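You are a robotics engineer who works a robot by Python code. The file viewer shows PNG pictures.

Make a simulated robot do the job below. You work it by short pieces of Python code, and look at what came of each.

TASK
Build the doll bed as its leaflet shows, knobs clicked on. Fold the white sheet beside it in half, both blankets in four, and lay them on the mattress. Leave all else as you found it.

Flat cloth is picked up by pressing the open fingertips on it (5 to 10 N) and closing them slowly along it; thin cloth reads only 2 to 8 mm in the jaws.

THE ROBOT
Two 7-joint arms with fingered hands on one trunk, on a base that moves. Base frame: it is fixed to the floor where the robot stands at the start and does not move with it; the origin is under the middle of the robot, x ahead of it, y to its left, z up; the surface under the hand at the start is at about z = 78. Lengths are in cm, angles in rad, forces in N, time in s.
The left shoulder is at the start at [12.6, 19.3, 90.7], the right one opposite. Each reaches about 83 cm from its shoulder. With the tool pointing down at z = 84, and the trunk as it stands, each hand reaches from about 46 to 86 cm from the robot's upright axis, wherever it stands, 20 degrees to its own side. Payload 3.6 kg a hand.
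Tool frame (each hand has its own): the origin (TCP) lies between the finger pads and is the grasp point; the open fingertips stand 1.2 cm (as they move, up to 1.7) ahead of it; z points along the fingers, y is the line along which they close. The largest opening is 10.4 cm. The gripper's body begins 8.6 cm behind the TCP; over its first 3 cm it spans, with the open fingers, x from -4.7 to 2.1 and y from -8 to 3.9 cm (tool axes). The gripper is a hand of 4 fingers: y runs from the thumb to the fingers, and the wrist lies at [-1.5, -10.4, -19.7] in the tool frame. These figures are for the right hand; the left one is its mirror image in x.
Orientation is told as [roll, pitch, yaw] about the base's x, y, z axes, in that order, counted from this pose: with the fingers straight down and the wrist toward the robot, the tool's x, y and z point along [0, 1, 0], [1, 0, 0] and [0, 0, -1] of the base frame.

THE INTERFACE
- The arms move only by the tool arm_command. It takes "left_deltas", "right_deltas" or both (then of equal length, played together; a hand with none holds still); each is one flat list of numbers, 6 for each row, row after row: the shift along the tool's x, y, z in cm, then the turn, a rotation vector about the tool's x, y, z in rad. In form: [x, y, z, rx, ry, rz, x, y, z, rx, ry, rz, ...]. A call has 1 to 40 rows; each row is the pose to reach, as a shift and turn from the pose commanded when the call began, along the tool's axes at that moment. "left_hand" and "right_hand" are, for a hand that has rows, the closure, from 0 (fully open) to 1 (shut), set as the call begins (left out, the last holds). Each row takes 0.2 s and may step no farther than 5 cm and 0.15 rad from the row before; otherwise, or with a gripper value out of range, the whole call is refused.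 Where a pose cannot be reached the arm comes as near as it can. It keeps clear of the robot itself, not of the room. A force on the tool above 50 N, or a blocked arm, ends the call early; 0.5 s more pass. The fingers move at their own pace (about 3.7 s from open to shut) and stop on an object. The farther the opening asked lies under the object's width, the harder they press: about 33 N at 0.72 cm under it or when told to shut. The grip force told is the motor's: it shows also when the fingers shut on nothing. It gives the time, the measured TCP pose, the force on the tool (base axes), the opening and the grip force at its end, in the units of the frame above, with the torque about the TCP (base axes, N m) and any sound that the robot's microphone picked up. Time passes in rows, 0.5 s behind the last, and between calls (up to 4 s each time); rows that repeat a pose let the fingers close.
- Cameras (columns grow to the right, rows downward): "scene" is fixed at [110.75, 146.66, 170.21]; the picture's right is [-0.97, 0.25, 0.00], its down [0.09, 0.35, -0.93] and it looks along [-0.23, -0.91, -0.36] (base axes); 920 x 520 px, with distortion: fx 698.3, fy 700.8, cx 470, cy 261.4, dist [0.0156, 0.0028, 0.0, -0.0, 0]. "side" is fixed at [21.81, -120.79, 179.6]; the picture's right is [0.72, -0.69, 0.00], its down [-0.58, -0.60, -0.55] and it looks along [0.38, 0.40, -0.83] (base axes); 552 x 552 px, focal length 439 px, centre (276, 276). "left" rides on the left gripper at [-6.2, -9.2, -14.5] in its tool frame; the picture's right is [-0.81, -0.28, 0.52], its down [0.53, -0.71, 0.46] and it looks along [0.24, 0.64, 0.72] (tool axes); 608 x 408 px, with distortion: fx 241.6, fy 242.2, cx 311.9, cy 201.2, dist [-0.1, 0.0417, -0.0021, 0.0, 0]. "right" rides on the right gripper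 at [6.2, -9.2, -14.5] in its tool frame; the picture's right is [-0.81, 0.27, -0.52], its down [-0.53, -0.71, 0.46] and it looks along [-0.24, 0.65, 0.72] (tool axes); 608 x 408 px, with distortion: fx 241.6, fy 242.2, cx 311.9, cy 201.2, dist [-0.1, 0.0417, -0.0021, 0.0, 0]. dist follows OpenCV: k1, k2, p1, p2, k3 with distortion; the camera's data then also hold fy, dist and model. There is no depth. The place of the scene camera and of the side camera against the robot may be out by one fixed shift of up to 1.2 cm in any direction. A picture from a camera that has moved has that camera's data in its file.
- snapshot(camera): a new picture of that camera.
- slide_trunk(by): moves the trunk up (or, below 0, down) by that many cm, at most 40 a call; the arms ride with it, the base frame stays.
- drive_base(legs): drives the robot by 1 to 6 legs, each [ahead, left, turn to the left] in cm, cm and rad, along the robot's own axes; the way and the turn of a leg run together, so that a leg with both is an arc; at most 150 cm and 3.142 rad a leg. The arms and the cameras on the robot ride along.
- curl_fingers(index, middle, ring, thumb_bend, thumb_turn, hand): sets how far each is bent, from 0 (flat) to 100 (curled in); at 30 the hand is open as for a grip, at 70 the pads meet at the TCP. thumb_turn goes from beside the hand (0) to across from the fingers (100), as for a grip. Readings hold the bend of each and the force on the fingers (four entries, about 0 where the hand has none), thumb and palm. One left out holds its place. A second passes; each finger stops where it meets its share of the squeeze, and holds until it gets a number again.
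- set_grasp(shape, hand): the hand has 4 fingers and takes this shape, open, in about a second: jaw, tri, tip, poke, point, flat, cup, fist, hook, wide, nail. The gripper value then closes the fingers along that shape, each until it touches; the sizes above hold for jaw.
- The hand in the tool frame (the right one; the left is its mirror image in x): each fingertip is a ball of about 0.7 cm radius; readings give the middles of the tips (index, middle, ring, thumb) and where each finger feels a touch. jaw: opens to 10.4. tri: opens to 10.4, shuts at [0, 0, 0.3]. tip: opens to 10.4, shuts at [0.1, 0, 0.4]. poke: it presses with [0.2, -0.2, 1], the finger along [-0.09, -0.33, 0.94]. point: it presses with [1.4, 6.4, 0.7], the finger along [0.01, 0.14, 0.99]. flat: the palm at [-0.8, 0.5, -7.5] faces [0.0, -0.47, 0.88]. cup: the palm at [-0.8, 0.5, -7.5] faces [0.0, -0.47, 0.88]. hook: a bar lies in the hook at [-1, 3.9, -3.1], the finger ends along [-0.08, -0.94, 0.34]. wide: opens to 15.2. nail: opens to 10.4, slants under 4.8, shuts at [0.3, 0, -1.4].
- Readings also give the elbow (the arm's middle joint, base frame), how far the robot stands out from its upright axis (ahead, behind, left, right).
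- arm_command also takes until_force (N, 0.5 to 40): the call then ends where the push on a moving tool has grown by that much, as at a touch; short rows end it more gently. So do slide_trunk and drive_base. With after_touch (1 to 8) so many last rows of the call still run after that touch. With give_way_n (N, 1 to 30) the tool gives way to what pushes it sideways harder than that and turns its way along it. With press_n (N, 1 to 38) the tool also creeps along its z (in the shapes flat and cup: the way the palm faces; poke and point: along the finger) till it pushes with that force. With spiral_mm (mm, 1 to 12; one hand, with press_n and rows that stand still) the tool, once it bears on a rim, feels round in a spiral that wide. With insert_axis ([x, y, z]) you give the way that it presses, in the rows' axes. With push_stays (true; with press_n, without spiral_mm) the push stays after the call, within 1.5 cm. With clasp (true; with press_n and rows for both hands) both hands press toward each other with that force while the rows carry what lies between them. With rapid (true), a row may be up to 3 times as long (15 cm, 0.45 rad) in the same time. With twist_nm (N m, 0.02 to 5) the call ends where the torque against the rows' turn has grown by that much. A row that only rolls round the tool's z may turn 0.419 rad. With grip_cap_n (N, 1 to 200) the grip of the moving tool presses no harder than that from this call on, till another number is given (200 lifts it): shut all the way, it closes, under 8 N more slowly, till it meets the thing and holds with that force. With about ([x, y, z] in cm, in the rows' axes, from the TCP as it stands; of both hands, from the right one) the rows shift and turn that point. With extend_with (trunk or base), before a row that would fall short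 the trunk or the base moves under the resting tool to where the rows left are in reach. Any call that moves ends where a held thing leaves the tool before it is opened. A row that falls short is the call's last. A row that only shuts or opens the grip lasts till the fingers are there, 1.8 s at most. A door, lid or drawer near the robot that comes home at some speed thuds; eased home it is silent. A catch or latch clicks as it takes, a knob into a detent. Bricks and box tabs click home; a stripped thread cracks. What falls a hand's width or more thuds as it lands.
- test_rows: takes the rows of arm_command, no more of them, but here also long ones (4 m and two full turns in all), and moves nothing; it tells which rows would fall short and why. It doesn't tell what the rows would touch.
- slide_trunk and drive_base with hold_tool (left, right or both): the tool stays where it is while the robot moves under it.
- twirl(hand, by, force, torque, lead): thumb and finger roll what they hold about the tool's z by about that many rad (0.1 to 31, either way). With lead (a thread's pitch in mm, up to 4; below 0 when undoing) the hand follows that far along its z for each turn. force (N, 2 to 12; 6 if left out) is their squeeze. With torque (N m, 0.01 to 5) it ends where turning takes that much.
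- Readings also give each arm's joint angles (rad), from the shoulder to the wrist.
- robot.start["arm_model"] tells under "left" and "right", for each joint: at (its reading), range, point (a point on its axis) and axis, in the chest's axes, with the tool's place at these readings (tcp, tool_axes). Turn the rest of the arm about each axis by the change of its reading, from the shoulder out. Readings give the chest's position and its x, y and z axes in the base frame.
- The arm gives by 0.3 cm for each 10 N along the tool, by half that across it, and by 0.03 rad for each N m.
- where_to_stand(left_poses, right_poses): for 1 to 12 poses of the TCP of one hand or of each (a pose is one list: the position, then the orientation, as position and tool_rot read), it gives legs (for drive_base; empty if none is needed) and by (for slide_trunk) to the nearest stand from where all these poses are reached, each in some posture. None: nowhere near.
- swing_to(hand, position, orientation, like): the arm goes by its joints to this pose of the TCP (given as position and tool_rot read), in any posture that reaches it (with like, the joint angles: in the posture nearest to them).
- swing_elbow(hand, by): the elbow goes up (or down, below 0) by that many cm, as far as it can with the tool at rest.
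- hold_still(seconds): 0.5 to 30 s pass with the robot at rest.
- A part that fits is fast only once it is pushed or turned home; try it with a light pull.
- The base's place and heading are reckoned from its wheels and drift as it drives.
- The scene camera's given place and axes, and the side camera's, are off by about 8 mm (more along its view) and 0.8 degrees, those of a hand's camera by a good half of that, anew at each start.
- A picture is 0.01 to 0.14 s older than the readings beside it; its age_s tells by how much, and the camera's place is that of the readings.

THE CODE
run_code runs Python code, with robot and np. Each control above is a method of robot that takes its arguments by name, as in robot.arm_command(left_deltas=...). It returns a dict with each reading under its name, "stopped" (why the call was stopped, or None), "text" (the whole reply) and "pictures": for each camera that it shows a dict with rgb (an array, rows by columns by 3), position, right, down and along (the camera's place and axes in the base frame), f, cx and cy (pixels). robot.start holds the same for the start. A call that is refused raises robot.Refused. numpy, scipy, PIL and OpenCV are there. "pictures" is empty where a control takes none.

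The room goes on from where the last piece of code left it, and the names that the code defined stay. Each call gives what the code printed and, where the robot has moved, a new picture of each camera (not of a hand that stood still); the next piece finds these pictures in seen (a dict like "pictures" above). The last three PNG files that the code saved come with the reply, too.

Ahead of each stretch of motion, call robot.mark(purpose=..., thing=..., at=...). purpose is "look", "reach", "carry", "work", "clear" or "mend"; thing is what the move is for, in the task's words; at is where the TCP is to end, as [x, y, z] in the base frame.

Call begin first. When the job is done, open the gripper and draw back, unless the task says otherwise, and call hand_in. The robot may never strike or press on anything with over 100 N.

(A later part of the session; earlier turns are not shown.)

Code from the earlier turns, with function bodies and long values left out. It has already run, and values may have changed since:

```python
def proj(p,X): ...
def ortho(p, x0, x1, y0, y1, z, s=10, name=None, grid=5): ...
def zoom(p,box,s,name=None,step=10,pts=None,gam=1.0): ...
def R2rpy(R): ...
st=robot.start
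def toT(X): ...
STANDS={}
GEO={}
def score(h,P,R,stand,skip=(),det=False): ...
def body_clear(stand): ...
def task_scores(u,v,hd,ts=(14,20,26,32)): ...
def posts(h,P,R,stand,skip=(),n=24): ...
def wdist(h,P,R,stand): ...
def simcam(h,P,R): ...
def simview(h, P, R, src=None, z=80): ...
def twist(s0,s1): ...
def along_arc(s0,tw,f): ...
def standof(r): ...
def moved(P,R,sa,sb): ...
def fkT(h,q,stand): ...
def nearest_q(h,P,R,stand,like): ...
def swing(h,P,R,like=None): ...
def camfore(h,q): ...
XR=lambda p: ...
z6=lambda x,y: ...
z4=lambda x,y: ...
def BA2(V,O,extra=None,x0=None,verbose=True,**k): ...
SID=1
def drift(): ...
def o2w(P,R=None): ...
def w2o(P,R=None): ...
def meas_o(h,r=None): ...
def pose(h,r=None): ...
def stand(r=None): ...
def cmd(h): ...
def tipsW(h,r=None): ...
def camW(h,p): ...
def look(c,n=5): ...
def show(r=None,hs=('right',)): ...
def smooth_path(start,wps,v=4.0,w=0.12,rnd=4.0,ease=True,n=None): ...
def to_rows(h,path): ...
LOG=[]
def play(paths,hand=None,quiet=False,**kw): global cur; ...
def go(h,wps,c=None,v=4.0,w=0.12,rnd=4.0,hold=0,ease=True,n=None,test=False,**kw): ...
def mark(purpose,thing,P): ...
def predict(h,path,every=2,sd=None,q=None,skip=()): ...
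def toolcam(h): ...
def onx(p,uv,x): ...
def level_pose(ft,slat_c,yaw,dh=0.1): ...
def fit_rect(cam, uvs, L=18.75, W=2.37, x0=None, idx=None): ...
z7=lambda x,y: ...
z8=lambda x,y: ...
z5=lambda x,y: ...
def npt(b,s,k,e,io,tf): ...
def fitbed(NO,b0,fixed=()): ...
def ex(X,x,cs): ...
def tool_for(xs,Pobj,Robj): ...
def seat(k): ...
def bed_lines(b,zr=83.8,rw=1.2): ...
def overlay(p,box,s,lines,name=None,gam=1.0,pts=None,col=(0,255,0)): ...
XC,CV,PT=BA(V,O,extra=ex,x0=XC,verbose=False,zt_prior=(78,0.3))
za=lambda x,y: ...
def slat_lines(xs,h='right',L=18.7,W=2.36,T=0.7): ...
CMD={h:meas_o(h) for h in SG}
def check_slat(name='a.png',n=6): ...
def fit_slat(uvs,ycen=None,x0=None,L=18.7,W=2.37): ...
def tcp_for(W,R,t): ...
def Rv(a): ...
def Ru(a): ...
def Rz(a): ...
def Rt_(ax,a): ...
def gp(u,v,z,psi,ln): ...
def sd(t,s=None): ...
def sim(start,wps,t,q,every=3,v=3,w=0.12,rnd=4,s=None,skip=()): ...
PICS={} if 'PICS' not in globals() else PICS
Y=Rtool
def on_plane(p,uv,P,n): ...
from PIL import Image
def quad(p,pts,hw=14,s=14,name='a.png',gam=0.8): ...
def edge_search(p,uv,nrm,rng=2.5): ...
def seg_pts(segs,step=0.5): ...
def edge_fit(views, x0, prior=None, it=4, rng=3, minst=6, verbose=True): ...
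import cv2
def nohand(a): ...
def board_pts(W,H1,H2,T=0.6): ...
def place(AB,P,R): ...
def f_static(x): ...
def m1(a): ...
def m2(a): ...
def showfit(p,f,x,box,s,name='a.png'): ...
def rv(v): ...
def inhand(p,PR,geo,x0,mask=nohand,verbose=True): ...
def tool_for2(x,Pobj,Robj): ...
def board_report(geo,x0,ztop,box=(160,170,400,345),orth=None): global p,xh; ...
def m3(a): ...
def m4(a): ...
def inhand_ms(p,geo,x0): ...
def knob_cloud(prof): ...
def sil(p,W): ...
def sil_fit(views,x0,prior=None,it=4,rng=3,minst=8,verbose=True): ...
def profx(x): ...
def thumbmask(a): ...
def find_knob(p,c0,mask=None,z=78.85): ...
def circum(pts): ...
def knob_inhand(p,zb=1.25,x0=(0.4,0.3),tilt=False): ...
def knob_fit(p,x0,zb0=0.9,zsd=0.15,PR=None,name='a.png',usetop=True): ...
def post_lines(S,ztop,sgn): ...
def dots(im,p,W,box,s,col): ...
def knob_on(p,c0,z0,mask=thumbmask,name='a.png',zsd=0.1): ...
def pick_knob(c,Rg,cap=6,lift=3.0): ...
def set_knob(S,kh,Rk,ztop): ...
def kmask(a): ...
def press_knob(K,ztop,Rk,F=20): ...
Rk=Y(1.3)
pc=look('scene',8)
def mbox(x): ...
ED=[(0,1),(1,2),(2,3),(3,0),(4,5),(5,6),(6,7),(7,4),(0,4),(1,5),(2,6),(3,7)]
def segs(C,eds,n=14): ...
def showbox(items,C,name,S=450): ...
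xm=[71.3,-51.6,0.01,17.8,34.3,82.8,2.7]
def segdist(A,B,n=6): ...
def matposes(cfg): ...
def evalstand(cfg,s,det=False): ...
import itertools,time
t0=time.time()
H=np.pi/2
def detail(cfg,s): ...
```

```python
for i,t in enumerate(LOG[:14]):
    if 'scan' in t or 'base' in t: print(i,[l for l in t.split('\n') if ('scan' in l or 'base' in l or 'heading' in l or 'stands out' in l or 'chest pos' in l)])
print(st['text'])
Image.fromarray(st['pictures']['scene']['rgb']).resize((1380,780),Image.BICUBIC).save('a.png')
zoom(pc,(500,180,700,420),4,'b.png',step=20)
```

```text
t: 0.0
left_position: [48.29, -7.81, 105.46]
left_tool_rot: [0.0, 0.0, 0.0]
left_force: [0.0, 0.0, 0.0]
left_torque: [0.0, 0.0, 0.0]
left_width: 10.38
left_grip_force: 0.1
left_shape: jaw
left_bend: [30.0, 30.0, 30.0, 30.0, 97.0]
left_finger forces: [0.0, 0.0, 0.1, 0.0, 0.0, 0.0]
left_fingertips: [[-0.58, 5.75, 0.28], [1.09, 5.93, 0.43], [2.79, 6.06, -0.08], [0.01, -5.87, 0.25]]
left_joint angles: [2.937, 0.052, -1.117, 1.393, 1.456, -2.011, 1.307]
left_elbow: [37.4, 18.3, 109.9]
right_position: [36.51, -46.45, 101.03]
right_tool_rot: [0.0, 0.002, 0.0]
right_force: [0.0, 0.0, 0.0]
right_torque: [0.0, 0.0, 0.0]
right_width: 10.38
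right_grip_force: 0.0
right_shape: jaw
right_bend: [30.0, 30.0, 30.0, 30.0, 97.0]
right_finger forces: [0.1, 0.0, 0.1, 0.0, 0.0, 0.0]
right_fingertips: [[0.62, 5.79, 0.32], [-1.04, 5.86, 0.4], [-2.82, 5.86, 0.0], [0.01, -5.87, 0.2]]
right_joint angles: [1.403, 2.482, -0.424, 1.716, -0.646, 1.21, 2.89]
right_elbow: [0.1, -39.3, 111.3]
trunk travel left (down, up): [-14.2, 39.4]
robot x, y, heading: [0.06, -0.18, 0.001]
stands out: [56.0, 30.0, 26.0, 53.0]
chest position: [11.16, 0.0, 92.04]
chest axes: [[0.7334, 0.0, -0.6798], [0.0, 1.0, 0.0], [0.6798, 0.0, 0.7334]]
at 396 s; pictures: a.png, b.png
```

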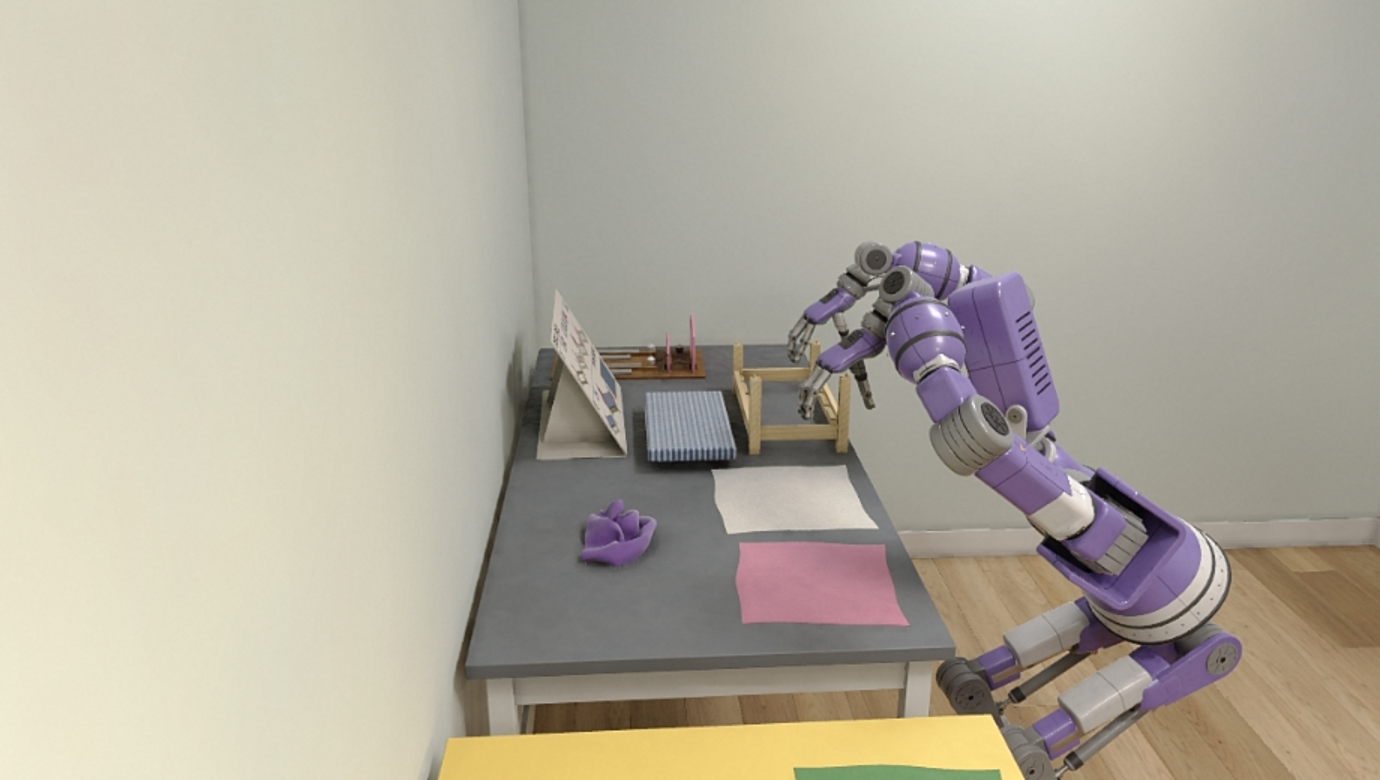

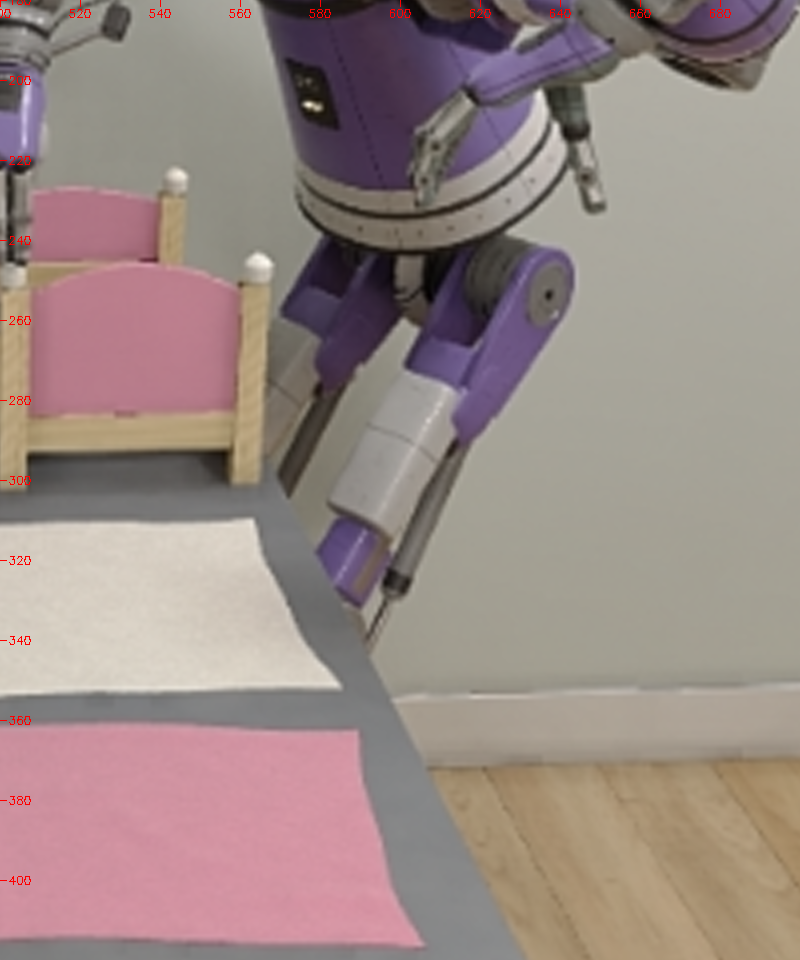

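```python
def evalstand2(cfg,s):
    worst=99; wd=[]
    for ps_ in matposes(cfg):
        for h,(P,R) in ps_.items():
            d=wdist(h,P,R,s); wd.append(d)
            if d>58.5 or d<27: return -9,None
    for ps_ in matposes(cfg):
        for h,(P,R) in ps_.items():
            sc=score(h,P,R,s,skip=('mat','table','bed','l1','l2','l3','l4'))
            worst=min(worst,sc)
    return worst,(round(min(wd),1),round(max(wd),1))
res=[]
for u,v,hd,t in itertools.product((9,12,15,17),(-50,-45,-40,-35,-30,-25,-20),(-0.95,-0.8,-0.65,-0.5,-0.35),(16,20,23.7)):
    s=(u,v,hd,t); e,w=evalstand2(('left',-H,H),s)
    if e>0: res.append((round(e,1),s,w,round(min(body_clear(s)),1)))
res.sort(reverse=True)
for r_ in res[:25]: print(r_)
print([r_ for r_ in res if r_[1][3]==23.7][:12])
```

```text
(np.float64(4.8), (17, -20, -0.65, 20), (np.float64(42.9), np.float64(58.1)), np.float64(9.9))
(np.float64(4.8), (17, -25, -0.65, 23.7), (np.float64(40.0), np.float64(57.4)), np.float64(9.0))
(np.float64(4.8), (17, -25, -0.65, 20), (np.float64(39.2), np.float64(55.5)), np.float64(9.9))
(np.float64(4.8), (17, -30, -0.5, 23.7), (np.float64(33.9), np.float64(57.8)), np.float64(10.1))
(np.float64(4.8), (17, -30, -0.5, 20), (np.float64(33.2), np.float64(56.0)), np.float64(11.0))
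(np.float64(4.8), (17, -30, -0.65, 23.7), (np.float64(36.6), np.float64(55.2)), np.float64(9.0))
(np.float64(4.8), (17, -30, -0.65, 20), (np.float64(35.9), np.float64(53.3)), np.float64(9.9))
(np.float64(4.8), (17, -35, -0.65, 23.7), (np.float64(33.7), np.float64(54.2)), np.float64(9.0))
(np.float64(4.8), (15, -25, -0.65, 20), (np.float64(40.7), np.float64(57.3)), np.float64(11.5))
(np.float64(4.7), (17, -25, -0.5, 20), (np.float64(36.7), np.float64(58.3)), np.float64(11.0))
(np.float64(4.7), (17, -25, -0.65, 16), (np.float64(37.9), np.float64(54.1)), np.float64(11.0))
(np.float64(4.7), (15, -30, -0.5, 20), (np.float64(34.7), np.float64(57.7)), np.float64(12.3))
(np.float64(4.7), (15, -30, -0.65, 20), (np.float64(37.5), np.float64(55.2)), np.float64(11.5))
(np.float64(4.7), (15, -35, -0.5, 23.7), (np.float64(32.5), np.float64(57.7)), np.float64(11.9))
(np.float64(4.6), (17, -20, -0.65, 16), (np.float64(41.6), np.float64(56.9)), np.float64(11.0))
(np.float64(4.6), (17, -25, -0.5, 16), (np.float64(35.5), np.float64(56.9)), np.float64(12.0))
(np.float64(4.6), (17, -35, -0.65, 20), (np.float64(33.0), np.float64(52.4)), np.float64(9.9))
(np.float64(4.6), (15, -20, -0.65, 16), (np.float64(42.9), np.float64(58.3)), np.float64(12.5))
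(np.float64(4.6), (15, -25, -0.65, 16), (np.float64(39.4), np.float64(55.8)), np.float64(12.5))
(np.float64(4.6), (15, -30, -0.5, 16), (np.float64(33.4), np.float64(56.3)), np.float64(12.8))
(np.float64(4.6), (15, -30, -0.65, 23.7), (np.float64(38.2), np.float64(57.0)), np.float64(10.7))
(np.float64(4.5), (17, -30, -0.65, 16), (np.float64(34.6), np.float64(51.9)), np.float64(11.0))
(np.float64(4.5), (15, -30, -0.65, 16), (np.float64(36.1), np.float64(53.9)), np.float64(12.5))
(np.float64(4.4), (17, -30, -0.5, 16), (np.float64(31.9), np.float64(54.5)), np.float64(12.0))
(np.float64(4.4), (12, -40, -0.5, 20), (np.float64(32.2), np.float64(57.2)), np.float64(13.4))
[(np.float64(4.8), (17, -25, -0.65, 23.7), (np.float64(40.0), np.float64(57.4)), np.float64(9.0)), (np.float64(4.8), (17, -30, -0.5, 23.7), (np.float64(33.9), np.float64(57.8)), np.float64(10.1)), (np.float64(4.8), (17, -30, -0.65, 23.7), (np.float64(36.6), np.float64(55.2)), np.float64(9.0)), (np.float64(4.8), (17, -35, -0.65, 23.7), (np.float64(33.7), np.float64(54.2)), np.float64(9.0)), (np.float64(4.7), (15, -35, -0.5, 23.7), (np.float64(32.5), np.float64(57.7)), np.float64(11.9)), (np.float64(4.6), (15, -30, -0.65, 23.7), (np.float64(38.2), np.float64(57.0)), np.float64(10.7)), (np.float64(4.3), (15, -35, -0.65, 23.7), (np.float64(35.4), np.float64(56.1)), np.float64(10.7)), (np.float64(4.0), (17, -40, -0.65, 23.7), (np.float64(31.3), np.float64(53.7)), np.float64(9.0)), (np.float64(4.0), (12, -45, -0.5, 23.7), (np.float64(31.3), np.float64(57.9)), np.float64(13.6)), (np.float64(3.9), (15, -40, -0.65, 23.7), (np.float64(33.1), np.float64(55.6)), np.float64(10.7)), (np.float64(3.7), (17, -35, -0.5, 23.7), (np.float64(30.8), np.float64(55.8)), np.float64(10.1)), (np.float64(3.3), (15, -40, -0.5, 23.7), (np.float64(30.1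), np.float64(56.2)), np.float64(11.9))]
at 396 s; pictures: none, as the robot has not moved
```

```python
S1=stand(); S2=(14.5,-34,-0.6,23.7)
hov={'left':(np.array([82.5,-51.6,102.]),Y(-H)),'right':(np.array([60.5,-51.6,102.]),Y(H))}
rdy={h:moved(*hov[h],S2,S1) for h in hov}
for h in rdy: print(h,rdy[h][0],R2rpy(rdy[h][1]))
CMD['right']=meas_o('right'); CMD['left']=meas_o('left')
pR=smooth_path(cmd('right'),[(cmd('right')[0]+[0,0,3.5],Rk),rdy['right']],v=3,w=0.11)
pL=smooth_path(cmd('left'),[rdy['left']],n=len(pR)+2)
print(len(pR),len(pL))
n=len(pL); print(robot.test_rows(right_deltas=to_rows('right',pR+[pR[-1]]*(n-len(pR))),left_deltas=to_rows('left',pL))['text'][:200])
qs={}
for h,pp in (('right',pR),('left',pL)):
    print(h); q=predict(h,pp,every=5)
    wps=[m[h] for m in matposes(('left',-H,H))]; wps=[wps[0],(wps[0][0]+[0,-6,8],wps[0][1]),*wps[1:]]
    path=smooth_path(hov[h],[wps[0]],rnd=0)+smooth_path(wps[0],wps[1:],v=3,rnd=0)
    qs[h]=predict(h,path,every=3,sd=S2,q=q,skip=('mat','table','bed'))
tw=twist(S1,S2); print(tw)
for f in np.linspace(0,1,6):
    s=along_arc(S1,tw,f); print(np.round(s,2),np.round(body_clear((*s,23.7)),1),[moved(*rdy[h],S1,s)[0] for h in rdy])
```

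```text
left [ 62.75 -38.57 102.  ] [ 0.    0.   -0.41]
right [ 53.95 -58.73 102.  ] [0.   0.   2.73]
18 20
every row is in reach
left fingertips at the last pose, as now bent (base frame): [[59.6, -54.2, 101.6], [60.6, -52.8, 101.5], [61.7, -51.5, 101.9], [50.2, -47.3, 101.7]]
right fingertips at the last 
right
0 [ 57.59 -43.58  98.68] [ 2.12 -0.2  -1.56  0.91  1.37 -1.01  0.43] elb [ 56.05 -82.99 117.05] room 9.7 self 1.7 dq 0.08 cam [-3.8  8.7]
5 [ 56.74 -47.12 101.8 ] [ 2.13 -0.06 -1.45  1.06  1.55 -1.06  0.05] elb [ 59.11 -86.13 117.57] room 13.6 self 2.6 dq 0.12 cam [-0.9  9.4]
10 [ 55.39 -52.72 101.9 ] [ 2.06  0.05 -1.33  1.14  1.8  -1.23 -0.55] elb [ 61.34 -88.86 115.66] room 15.6 self 3.7 dq 0.11 cam [3.8 8.7]
15 [ 54.11 -58.04 101.99] [ 2.02  0.07 -1.27  1.13  1.97 -1.5  -1.02] elb [ 61.79 -89.51 114.77] room 17.2 self 4.0 dq 0.07 cam [7.3 6. ]
17 [ 53.95 -58.73 102.  ] [ 2.02  0.08 -1.27  1.13  1.99 -1.53 -1.07] elb [ 61.81 -89.54 114.79] room 17.3 self 4.1 dq 0.01 cam [7.6 5.6]
0 [ 60.56 -51.6  100.63] [ 2.    0.08 -1.28  1.14  1.98 -1.51 -1.08] elb [ 35.35 -71.22 114.01] room 15.0 self 4.1 dq 0.02 cam [7.5 5.7]
3 [ 61.03 -51.6   90.38] [ 1.83  0.07 -1.35  1.11  1.88 -1.4  -1.2 ] elb [ 34.95 -70.71 108.58] room 8.4 self 4.8 dq 0.06 cam [7.  6.3]
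6 [ 61.4 -51.6  82.2] [ 1.7   0.03 -1.39  0.98  1.81 -1.33 -1.34] elb [ 34.88 -68.79 104.64] room 7.4 self 4.9 dq 0.03 cam [6.6 6.8]
9 [ 61.4  -53.61  84.89] [ 1.75  0.06 -1.36  1.    1.84 -1.38 -1.33] elb [ 34.61 -70.04 105.98] room 9.3 self 5.1 dq 0.04 cam [6.9 6.4]
12 [ 60.2  -58.16  91.07] [ 1.83  0.17 -1.29  1.07  1.89 -1.5  -1.31] elb [ 33.19 -73.17 108.76] room 11.4 self 5.7 dq 0.08 cam [7.7 5.5]
15 [ 53.79 -61.16  95.71] [ 1.86  0.42 -1.25  1.42  1.96 -1.53 -1.17] elb [ 27.73 -78.71 110.13] room 13.2 self 8.3 dq 0.10 cam [7.8 5.4]
18 [ 45.9  -62.09  97.  ] [ 1.8   0.65 -1.18  1.77  1.99 -1.53 -1.04] elb [ 21.15 -82.3  109.41] room 14.1 self 11.1 dq 0.12 cam [7.5 5.7]
21 [ 37.65 -62.2   96.79] [ 1.78  0.91 -1.19  2.08  2.06 -1.45 -1.  ] elb [ 13.51 -84.5  110.21] room 16.1 self 13.8 dq 0.09 cam [7.  6.3]
24 [ 37.65 -62.2   88.56] [ 1.65  0.92 -1.31  2.06  1.91 -1.32 -1.12] elb [ 12.56 -84.04 107.32] room 10.6 self 14.0 dq 0.07 cam [6.4 6.9]
27 [ 37.65 -62.2   85.2 ] [ 1.57  0.91 -1.32  2.03  1.84 -1.3  -1.17] elb [ 12.36 -83.58 105.57] room 7.8 self 13.9 dq 0.01 cam [6.3 7.1]
left
0 [ 23.72 -26.12 107.64] [ 1.37  1.43 -0.25  1.13  1.84 -1.85 -1.07] elb [  3.44 -44.78 113.91] room 29.1 self 18.2 dq 0.14 cam [8.9 3.2]
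5 [ 33.47 -29.23 106.23] [ 1.45  1.25 -0.3   1.29  1.73 -1.79 -0.87] elb [  8.24 -43.52 111.07] room 22.7 self 17.4 dq 0.05 cam [8.2 4.7]
10 [ 45.47 -33.06 104.5 ] [ 1.62  1.   -0.48  1.29  1.58 -1.7  -0.73] elb [ 16.37 -43.02 109.55] room 16.3 self 15.1 dq 0.05 cam [7.4 6. ]
15 [ 57.47 -36.89 102.76] [ 1.79  0.72 -0.69  1.08  1.46 -1.58 -0.71] elb [ 25.65 -44.72 110.5 ] room 11.0 self 12.0 dq 0.06 cam [6.8 6.6]
19 [ 62.75 -38.57 102.  ] [ 1.85  0.56 -0.73  0.88  1.4  -1.54 -0.76] elb [ 30.42 -46.77 111.6 ] room 9.5 self 10.1 dq 0.01 cam [6.7 6.7]
0 [ 82.42 -51.6  100.63] [ 1.82  0.56 -0.71  0.91  1.39 -1.52 -0.76] elb [ 61.97 -25.02 110.61] room 11.8 self 10.2 dq 0.04 cam [6.7 6.7]
3 [ 81.85 -51.6   90.38] [ 1.62  0.59 -0.75  0.96  1.41 -1.34 -0.82] elb [ 60.95 -23.43 105.5 ] room 6.9 self 10.8 dq 0.06 cam [5.8 7.5]
6 [ 81.4 -51.6  82.2] [ 1.5   0.55 -0.74  0.88  1.39 -1.22 -0.93] elb [ 59.64 -23.95 102.09] room 3.2 self 10.4 dq 0.02 cam [5.3 7.9]
9 [ 81.4  -53.61  84.89] [ 1.56  0.51 -0.74  0.87  1.36 -1.25 -0.89] elb [ 60.01 -25.52 103.32] room 4.8 self 10.0 dq 0.03 cam [5.4 7.8]
12 [ 80.2  -58.16  91.07] [ 1.68  0.42 -0.74  0.86  1.31 -1.33 -0.77] elb [ 60.42 -28.69 106.1 ] room 8.7 self 9.0 dq 0.08 cam [5.5 7.7]
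15 [ 73.79 -61.16  95.71] [ 1.66  0.45 -0.76  1.21  1.26 -1.4  -0.45] elb [ 60.43 -27.92 105.62] room 9.1 self 9.3 dq 0.09 cam [4.4 8.4]
18 [ 65.9  -62.09  97.  ] [ 1.59  0.47 -0.77  1.55  1.2  -1.45 -0.17] elb [ 59.99 -26.85 103.78] room 7.3 self 9.6 dq 0.12 cam [2.8 9.1]
21 [ 57.65 -62.2   96.79] [ 1.53  0.47 -0.82  1.84  1.12 -1.49  0.1 ] elb [ 59.34 -26.66 102.13] room 5.7 self 9.5 dq 0.08 cam [1.  9.4]
24 [ 57.65 -62.2   88.56] [ 1.35  0.48 -0.85  1.82  1.   -1.35  0.02] elb [ 57.19 -24.89  97.74] room 0.2 self 9.5 dq 0.05 cam [0.9 9.4]
27 [ 57.65 -62.2   85.2 ] [ 1.29  0.47 -0.86  1.79  0.95 -1.29 -0.02] elb [ 56.2  -24.32  96.25] room -2.3 self 9.4 dq 0.01 cam [0.8 9.4]
[np.float64(-6.492308721689637), np.float64(63.22543990138084), np.float64(-1.1593467757209996)]
[ 19.42 -93.86   0.56] [ 7.7 11.   6.8] [array([ 62.75, -38.57, 102.  ]), array([ 53.95, -58.73, 102.  ])]
[ 12.84 -83.02   0.33] [13.8 24.  17.2] [array([ 67.71, -39.17, 102.  ]), array([ 54.51, -56.77, 102.  ])]
[  8.92 -70.95   0.1 ] [17.3 39.1 28.4] [array([ 72.4 , -40.88, 102.  ]), array([ 55.51, -54.98, 102.  ])]
[  7.88 -58.31  -0.14] [17.8 54.  39.3] [array([ 76.57, -43.64, 102.  ]), array([ 56.9 , -53.48, 102.  ])]
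[  9.78 -45.77  -0.37] [15.3 65.1 49.4] [array([ 80.  , -47.27, 102.  ]), array([ 58.59, -52.33, 102.  ])]
[ 14.5 -34.   -0.6] [11.5 76.1 59. ] [array([ 82.5, -51.6, 102. ]), array([ 60.5, -51.6, 102. ])]
at 396 s; pictures: scene, side
```

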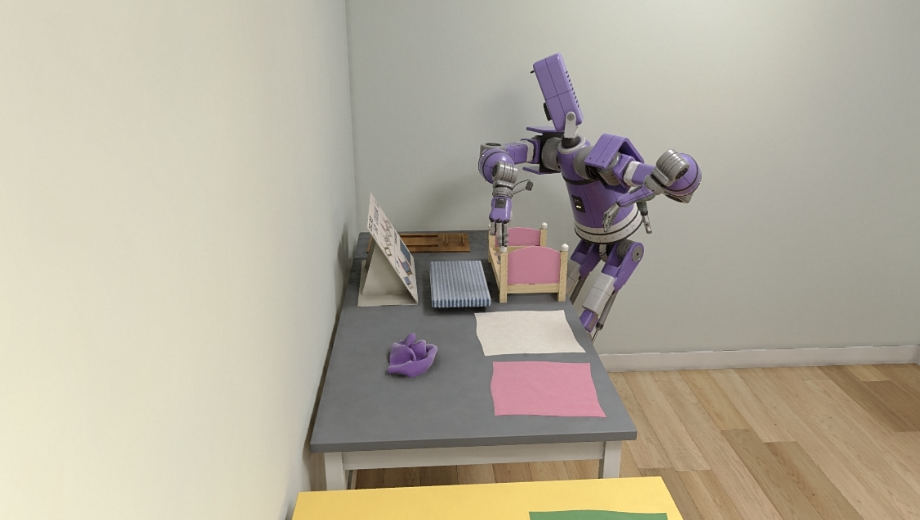

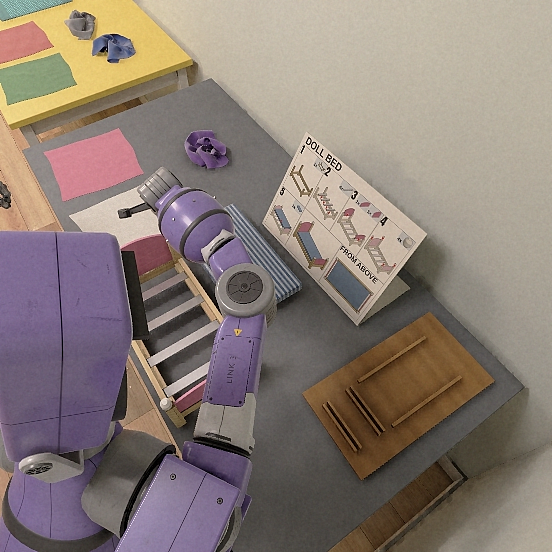

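```python
mark('reach','mattress',(61.4,-51.6,82.2))
r=play({'right':pR,'left':pL},{'right':0.0},grip_cap_n=200)
cur=robot.set_grasp(shape='tip',hand='right'); LOG.append(cur['text'])
print(cur['right_fingertips'],cur['left_fingertips'])
eL=o2w(toT(cur['left_elbow'])); eR=o2w(toT(cur['right_elbow'])); print(eL,eR)
PICS['pre_drive_R']=look('right',4); PICS['pre_drive_L']=look('left',4)
if min(eL[2],eR[2])>107:
    tw=twist(stand(),S2)
    cur=robot.drive_base(legs=[[float(x) for x in tw]]); LOG.append(cur['text'])
    show(hs=('right','left')); print(stand())
```

```text
t 400.9 stopped: None | trunk 23.8
 right P [ 53.98 -58.63 101.95] rpy [0.007 0.002 2.731] F [-0.28  0.46  0.5 ] Tq [-0.05 -0.05  0.01] w 9.75 g 0.0 ff [0.0, 0.0, 0.1, 0.1, 0.1, 0.0]
   q [ 2.06  0.1  -1.29  1.18  2.01 -1.51 -1.05] elb [ 62.74 -89.37 114.9 ] camfore [7.5 5.8]
 left P [ 62.73 -38.52 101.94] rpy [-0.002  0.002 -0.41 ] F [0.39 0.07 0.3 ] Tq [-0.01  0.06 -0.02] w 10.38 g 0.0 ff [0.1, 0.0, 0.1, 0.1, 0.0, 0.1]
   q [ 1.83  0.56 -0.63  0.97  1.33 -1.58 -0.72] elb [ 30.66 -45.91 110.2 ] camfore [6.8 6.6]
  > left joints allow a turn about the tool's z of: [0.349, -2.793]
  > right joints allow a turn about the tool's z of: [3.491, -0.698]
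  > stops so far: 1
[[0.05, 5.77, 0.21], [-0.89, -0.23, -4.23], [-2.48, -0.69, -5.52], [0.03, -5.96, 0.11]] [[-0.58, 5.75, 0.28], [1.09, 5.93, 0.43], [2.79, 6.06, -0.08], [0.01, -5.87, 0.25]]
[ 30.66 -45.91 110.2 ] [ 62.74 -89.37 114.9 ]
t 412.0 stopped: None | trunk 23.8
 right P [ 60.03 -47.2  101.95] rpy [0.007 0.002 1.6  ] F [-0.05  0.3   0.7 ] Tq [-0.07 -0.02 -0.02] w 9.12 g 0.0 ff [0.0, 0.0, 0.1, 0.0, 0.0, 0.1]
   q [ 2.06  0.1  -1.29  1.18  2.01 -1.51 -1.05] elb [ 35.94 -68.23 114.9 ] camfore [7.5 5.8]
 left P [ 81.94 -46.56 101.95] rpy [-0.004  0.002 -1.539] F [-0.16 -0.23  0.1 ] Tq [ 0.04 -0.02  0.01] w 10.38 g 0.0 ff [0.0, 0.0, 0.1, 0.0, 0.0, 0.1]
   q [ 1.83  0.56 -0.63  0.97  1.33 -1.58 -0.72] elb [ 61.51 -20.68 110.2 ] camfore [6.8 6.6]
  > stops so far: 1
  > cut short: leg 1
(np.float64(13.796972699280577), np.float64(-31.044796234599065), np.float64(-0.5716532242790003), 23.809999999999988)
at 412 s; pictures: scene, right, left, side
```

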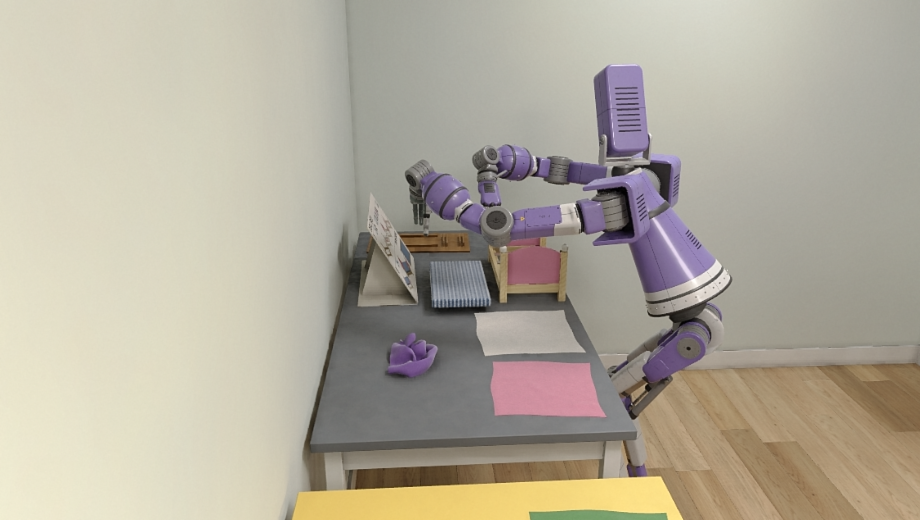

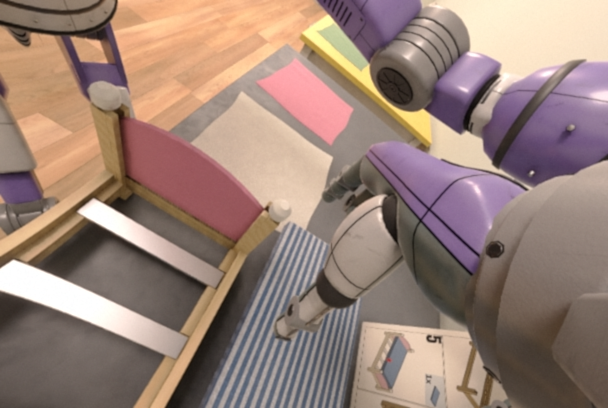

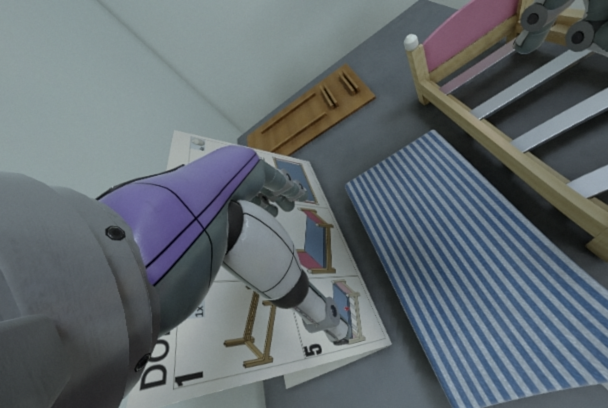

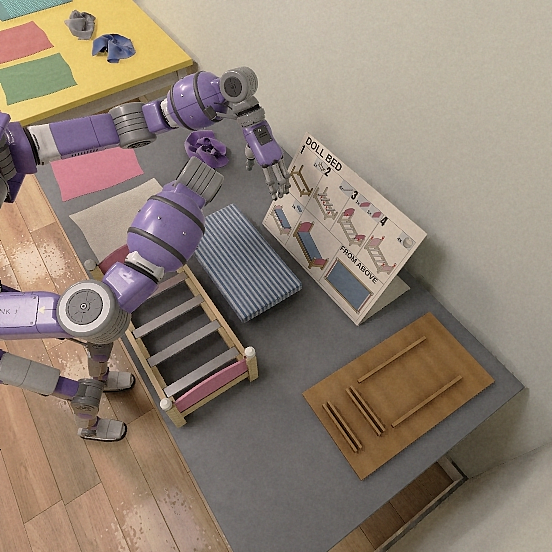

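```python
b_old=drift()[0].copy(); c_old=STANDS[SID].copy()
s_o=standof(cur); STANDS[2]=np.array([s_o[0],s_o[1],0.]); 
Pw=o2w(STANDS[2]); XC=np.r_[XC,Pw[0]-s_o[0],Pw[1]-s_o[1],b_old[2]]; SID=2
print(stand())
pr=look('right',6); pl=look('left',6)
ortho(pr,32,84,-72,-30,83.0,20,'a.png',2); ortho(pl,40,90,-86,-32,83.0,19,'b.png',2); ortho(PICS['pre_drive_R'],32,84,-72,-30,83.0,20,'c.png',2)
```

```text
(np.float64(13.796972699280577), np.float64(-31.044796234599065), np.float64(-0.5716532242790003), 23.809999999999988)
at 419 s; pictures: a.png, b.png, c.png
```

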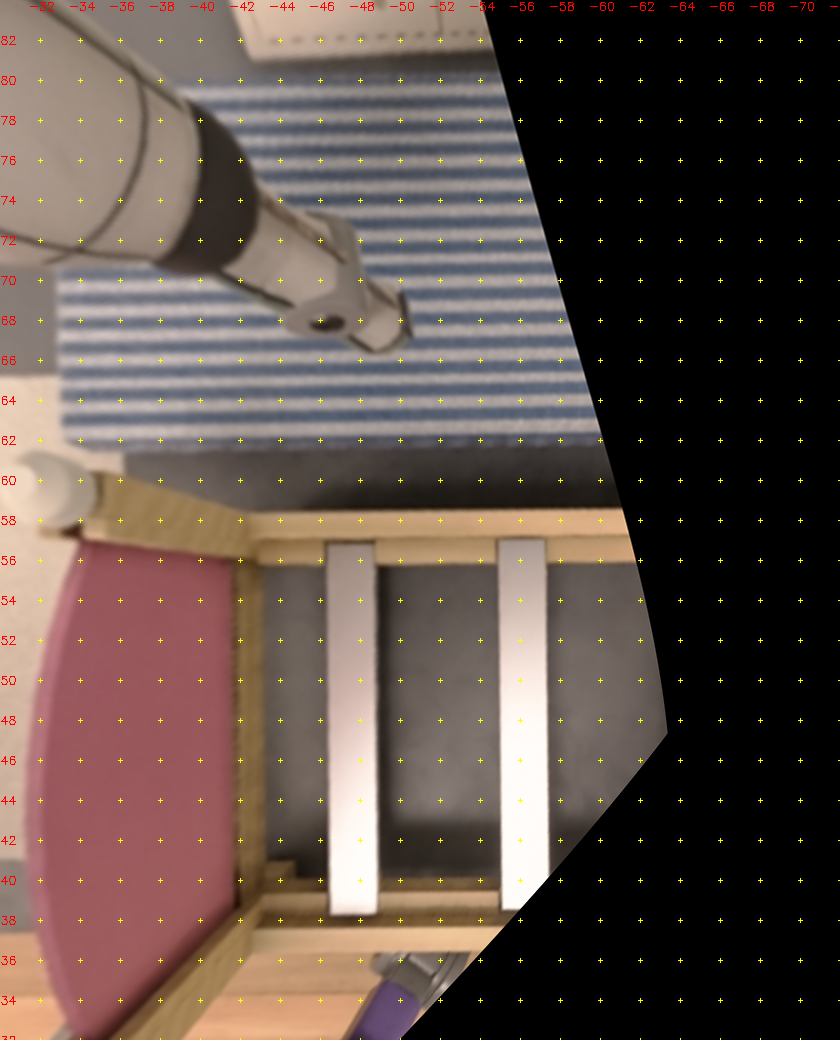

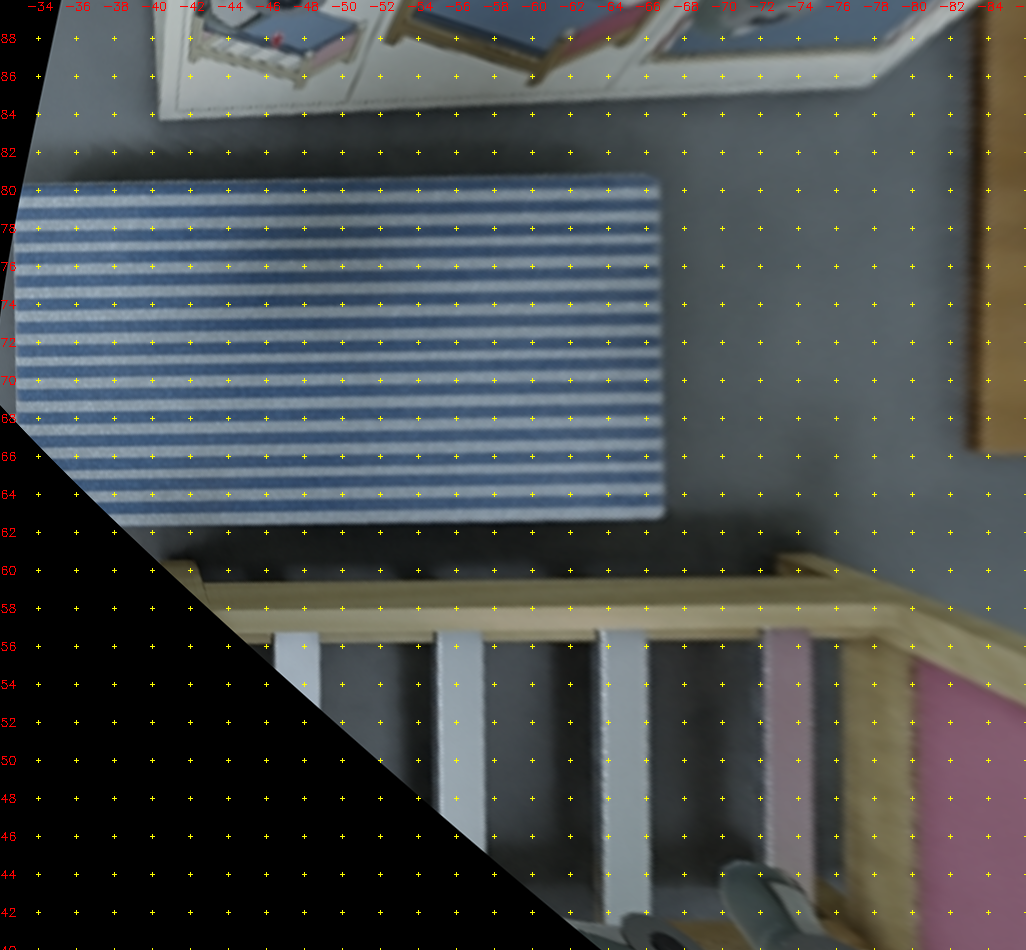

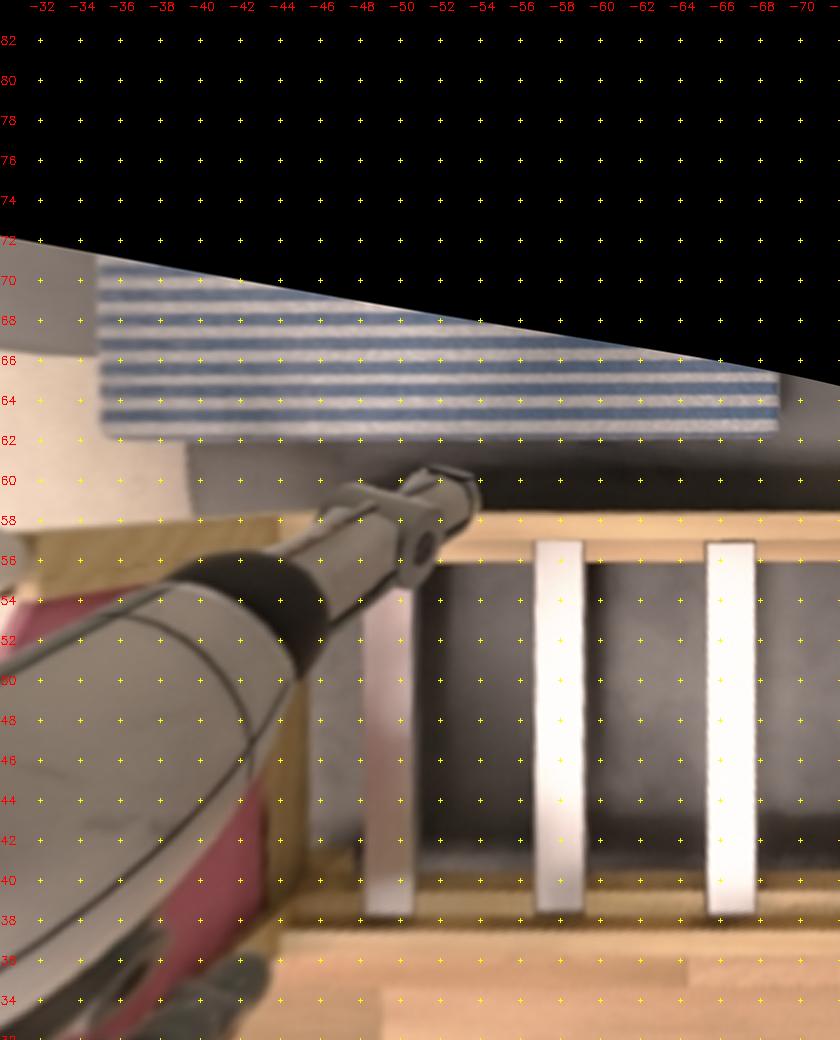

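```python
def bedW(b,pts): return np.array(pts,float)@Rz(b[2]).T+[b[0],b[1],0]
def lines2(Ls,n=10):
    A=[];B=[]
    for a,b in Ls:
        a=np.array(a,float);b=np.array(b,float)
        for f in np.linspace(0,1,n): q=a+(b-a)*f; A.append(q); B.append(q+(b-a)/np.linalg.norm(b-a)*0.2)
    return np.array(A),np.array(B)
def bedpts(b,Ls,n=10):
    A,B=lines2(Ls,n); return bedW(b,A),bedW(b,B)
def undrift(d,AB):
    # true = Rz(d2)(X-c)+c+d  -> X
    c=np.array([55,-55,0.]); return tuple((np.array(A)-c-[d[0],d[1],0])@Rz(d[2])+c for A in AB)
def sl(y,x0=-8.5,x1=8.5,sides=(-1,1)): return [((x0,y+s*1.2,83.0),(x1,y+s*1.2,83.0)) for s in sides]
def rl(x,y0,y1,z=84.05): return [((x,y0,z),(x,y1,z))]
p0=PICS['pre_drive_R']
# x: bed u,v,yaw | slats y1..y4 | drift 3 | rail outer half
def f0(x): return bedpts(x,sl(x[3],-8.5,5)+sl(x[4])+sl(x[5])+rl(x[10],-8,6)+rl(-x[10],-8,14))
def f1(x): return undrift(x[7:10],bedpts(x,sl(x[3])+sl(x[4],-7,8.5)+rl(x[10],0,16)+rl(-x[10],9,16)))
def f2(x): return undrift(x[7:10],bedpts(x,sl(x[4],3,8,(-1,))+sl(x[5],-4,8,(-1,))+sl(x[6],-2,8,(-1,))))
x0=[47.62,-62.2,0.002,12.75,4.23,-4.35,-12.9,0,-1.83,-0.012,10.7]
x,data=edge_fit([(p0,f0,None),(pr,f1,None),(pl,f2,None)],x0,prior=lambda x:[(x[1]+62.2)*30],rng=2.5)
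ims=[]
for pp,f in ((p0,f0),(pr,f1),(pl,f2)):
    im=zoom(pp,(0,0,608,408),1.5,None,step=0).astype(np.uint8).copy()
    for a in proj(pp,f(x)[0]): cv2.circle(im,(int(a[0]*1.5),int(a[1]*1.5)),1,(255,0,0),-1)
    ims.append(im)
Image.fromarray(np.vstack(ims)).save('a.png'); xfit=x
print(pr['position'],camW('right',cur['pictures']['right'])['position'])
```

```text
fit [47.72, -62.2, 0.002, 12.803, 4.233, -4.384, -13.151, 0.051, -1.798, -0.005, 10.71] rms 0.43 n 166 sd [0.019, 0.013, 0.002, 0.02, 0.019, 0.019, 0.04, 0.025, 0.022, 0.002, 0.011]
Traceback (most recent call last):
  File "code210", line 28, in <module>
    print(pr['position'],camW('right',cur['pictures']['right'])['position'])
                                      ~~~~~~~~~~~~~~~^^^^^^^^^
KeyError: 'right'
at 419 s; pictures: a.png
```

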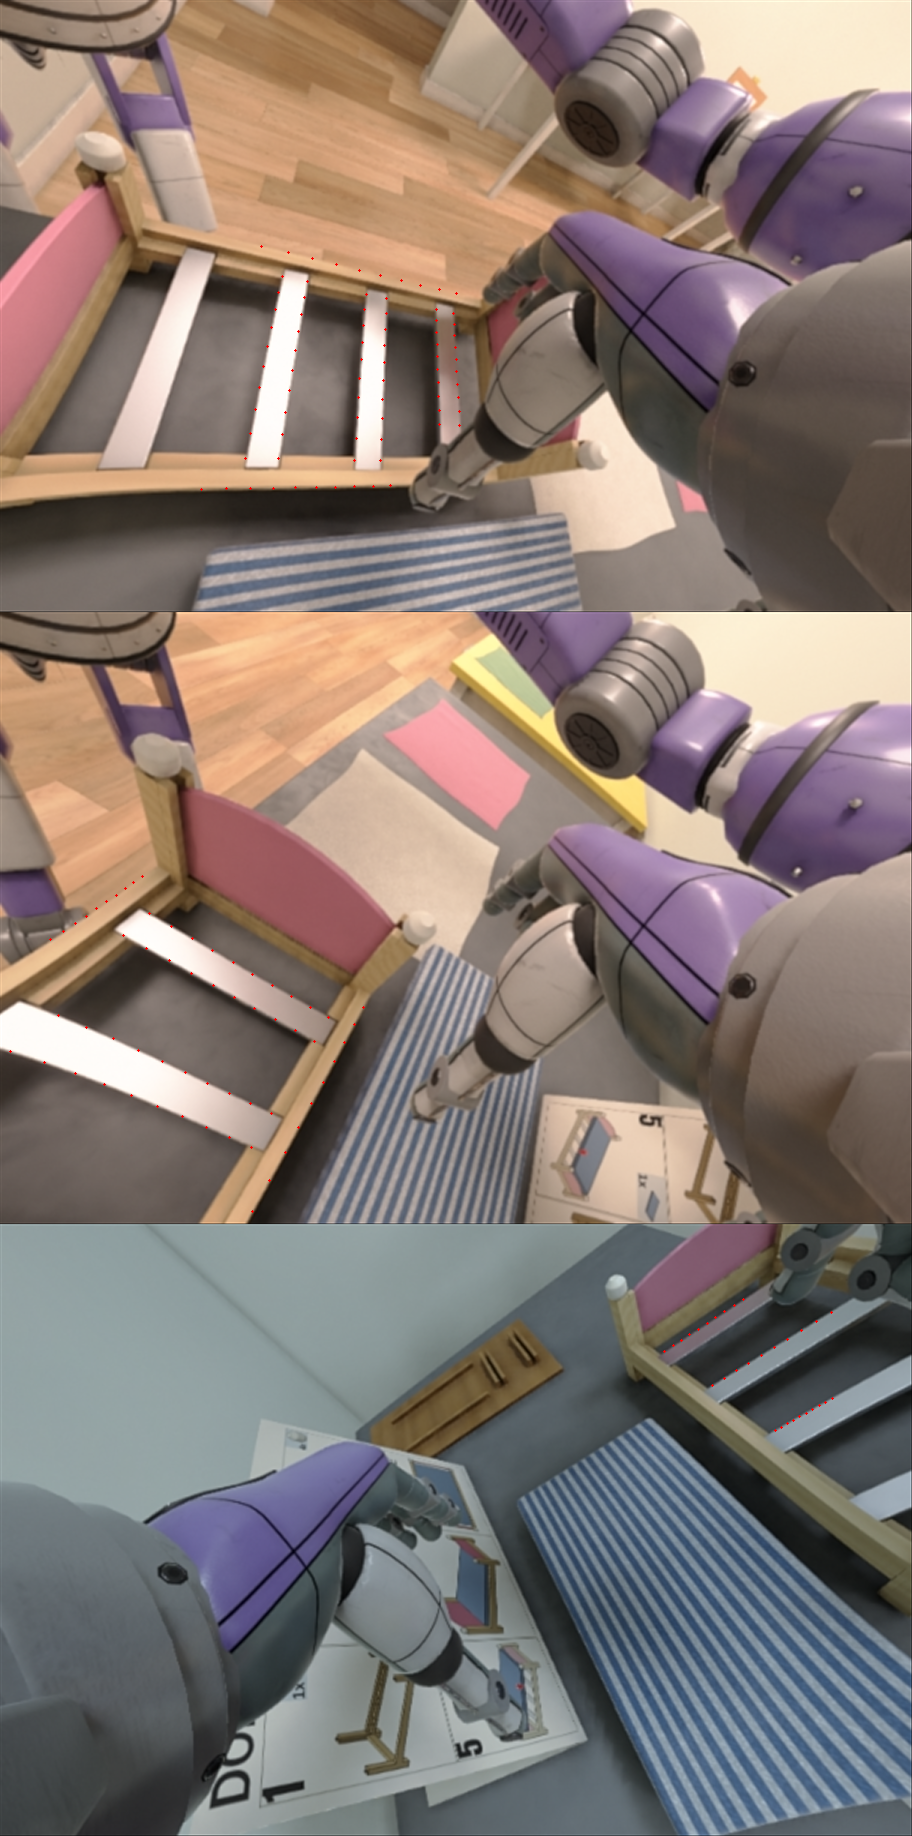

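```python
def apply_drift(d,c=(55,-55,0.)):
    global XC
    j=sorted(STANDS).index(SID); b=XC[25+3*j:28+3*j].copy(); c0=STANDS[SID]; c=np.array(c,float)
    nb=Rz(d[2])@(c0+[b[0],b[1],0]-c)+c+[d[0],d[1],0]-c0
    XC[25+3*j:28+3*j]=[nb[0],nb[1],b[2]+d[2]]
def new_stand():
    global XC,SID
    b_old=drift()[0].copy(); s_o=standof(cur); c=np.array([s_o[0],s_o[1],0.]); Pw=o2w(c)
    SID=max(STANDS)+1; STANDS[SID]=c; XC=np.r_[XC,Pw[0]-c[0],Pw[1]-c[1],b_old[2]]
apply_drift(xfit[7:10]); print(stand())
pr=look('right',6); pl=look('left',6); ps=look('side',6); pc=look('scene',6)
PICS.update(m_r=pr,m_l=pl,m_s=ps,m_c=pc)
# edges: 0-1 head end(+v), 1-2 far, 2-3 foot end, 3-0 near ; +4 bottom
def mf(eds): return lambda x:segs(mbox(x),eds,14)
views=[(pl,mf([(2,3),(3,0,0.02,0.8),(1,2,0.1,0.97),(0,1,0.5,0.9)]),None),
       (pr,mf([(0,1,0.05,0.42),(7,4,0.3,0.92),(1,2,0.22,0.55)]),None),
       (p0,mf([(7,4),(0,1,0.05,0.4),(2,3,0.9,0.97)]),None)]
x,data=edge_fit(views,[71.4,-51.7,0.008,17.9,34.0,82.85,2.5],prior=lambda x:[(x[6]-2.5)/0.2*0.4],rng=2.5); xm=x
showbox([pl,pr,p0,ps,pc,PICS['BL_hover']],mbox(xm),'a.png',520)
```

```text
(np.float64(13.969121287408031), np.float64(-32.63549323906977), np.float64(-0.5767015188543655), 23.809999999999988)
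fit [71.194, -51.793, 0.007, 17.574, 34.299, 82.756, 0.184] rms 0.56 n 138 sd [0.01, 0.007, 0.001, 0.025, 0.019, 0.024, 0.11]
at 432 s; pictures: a.png
```

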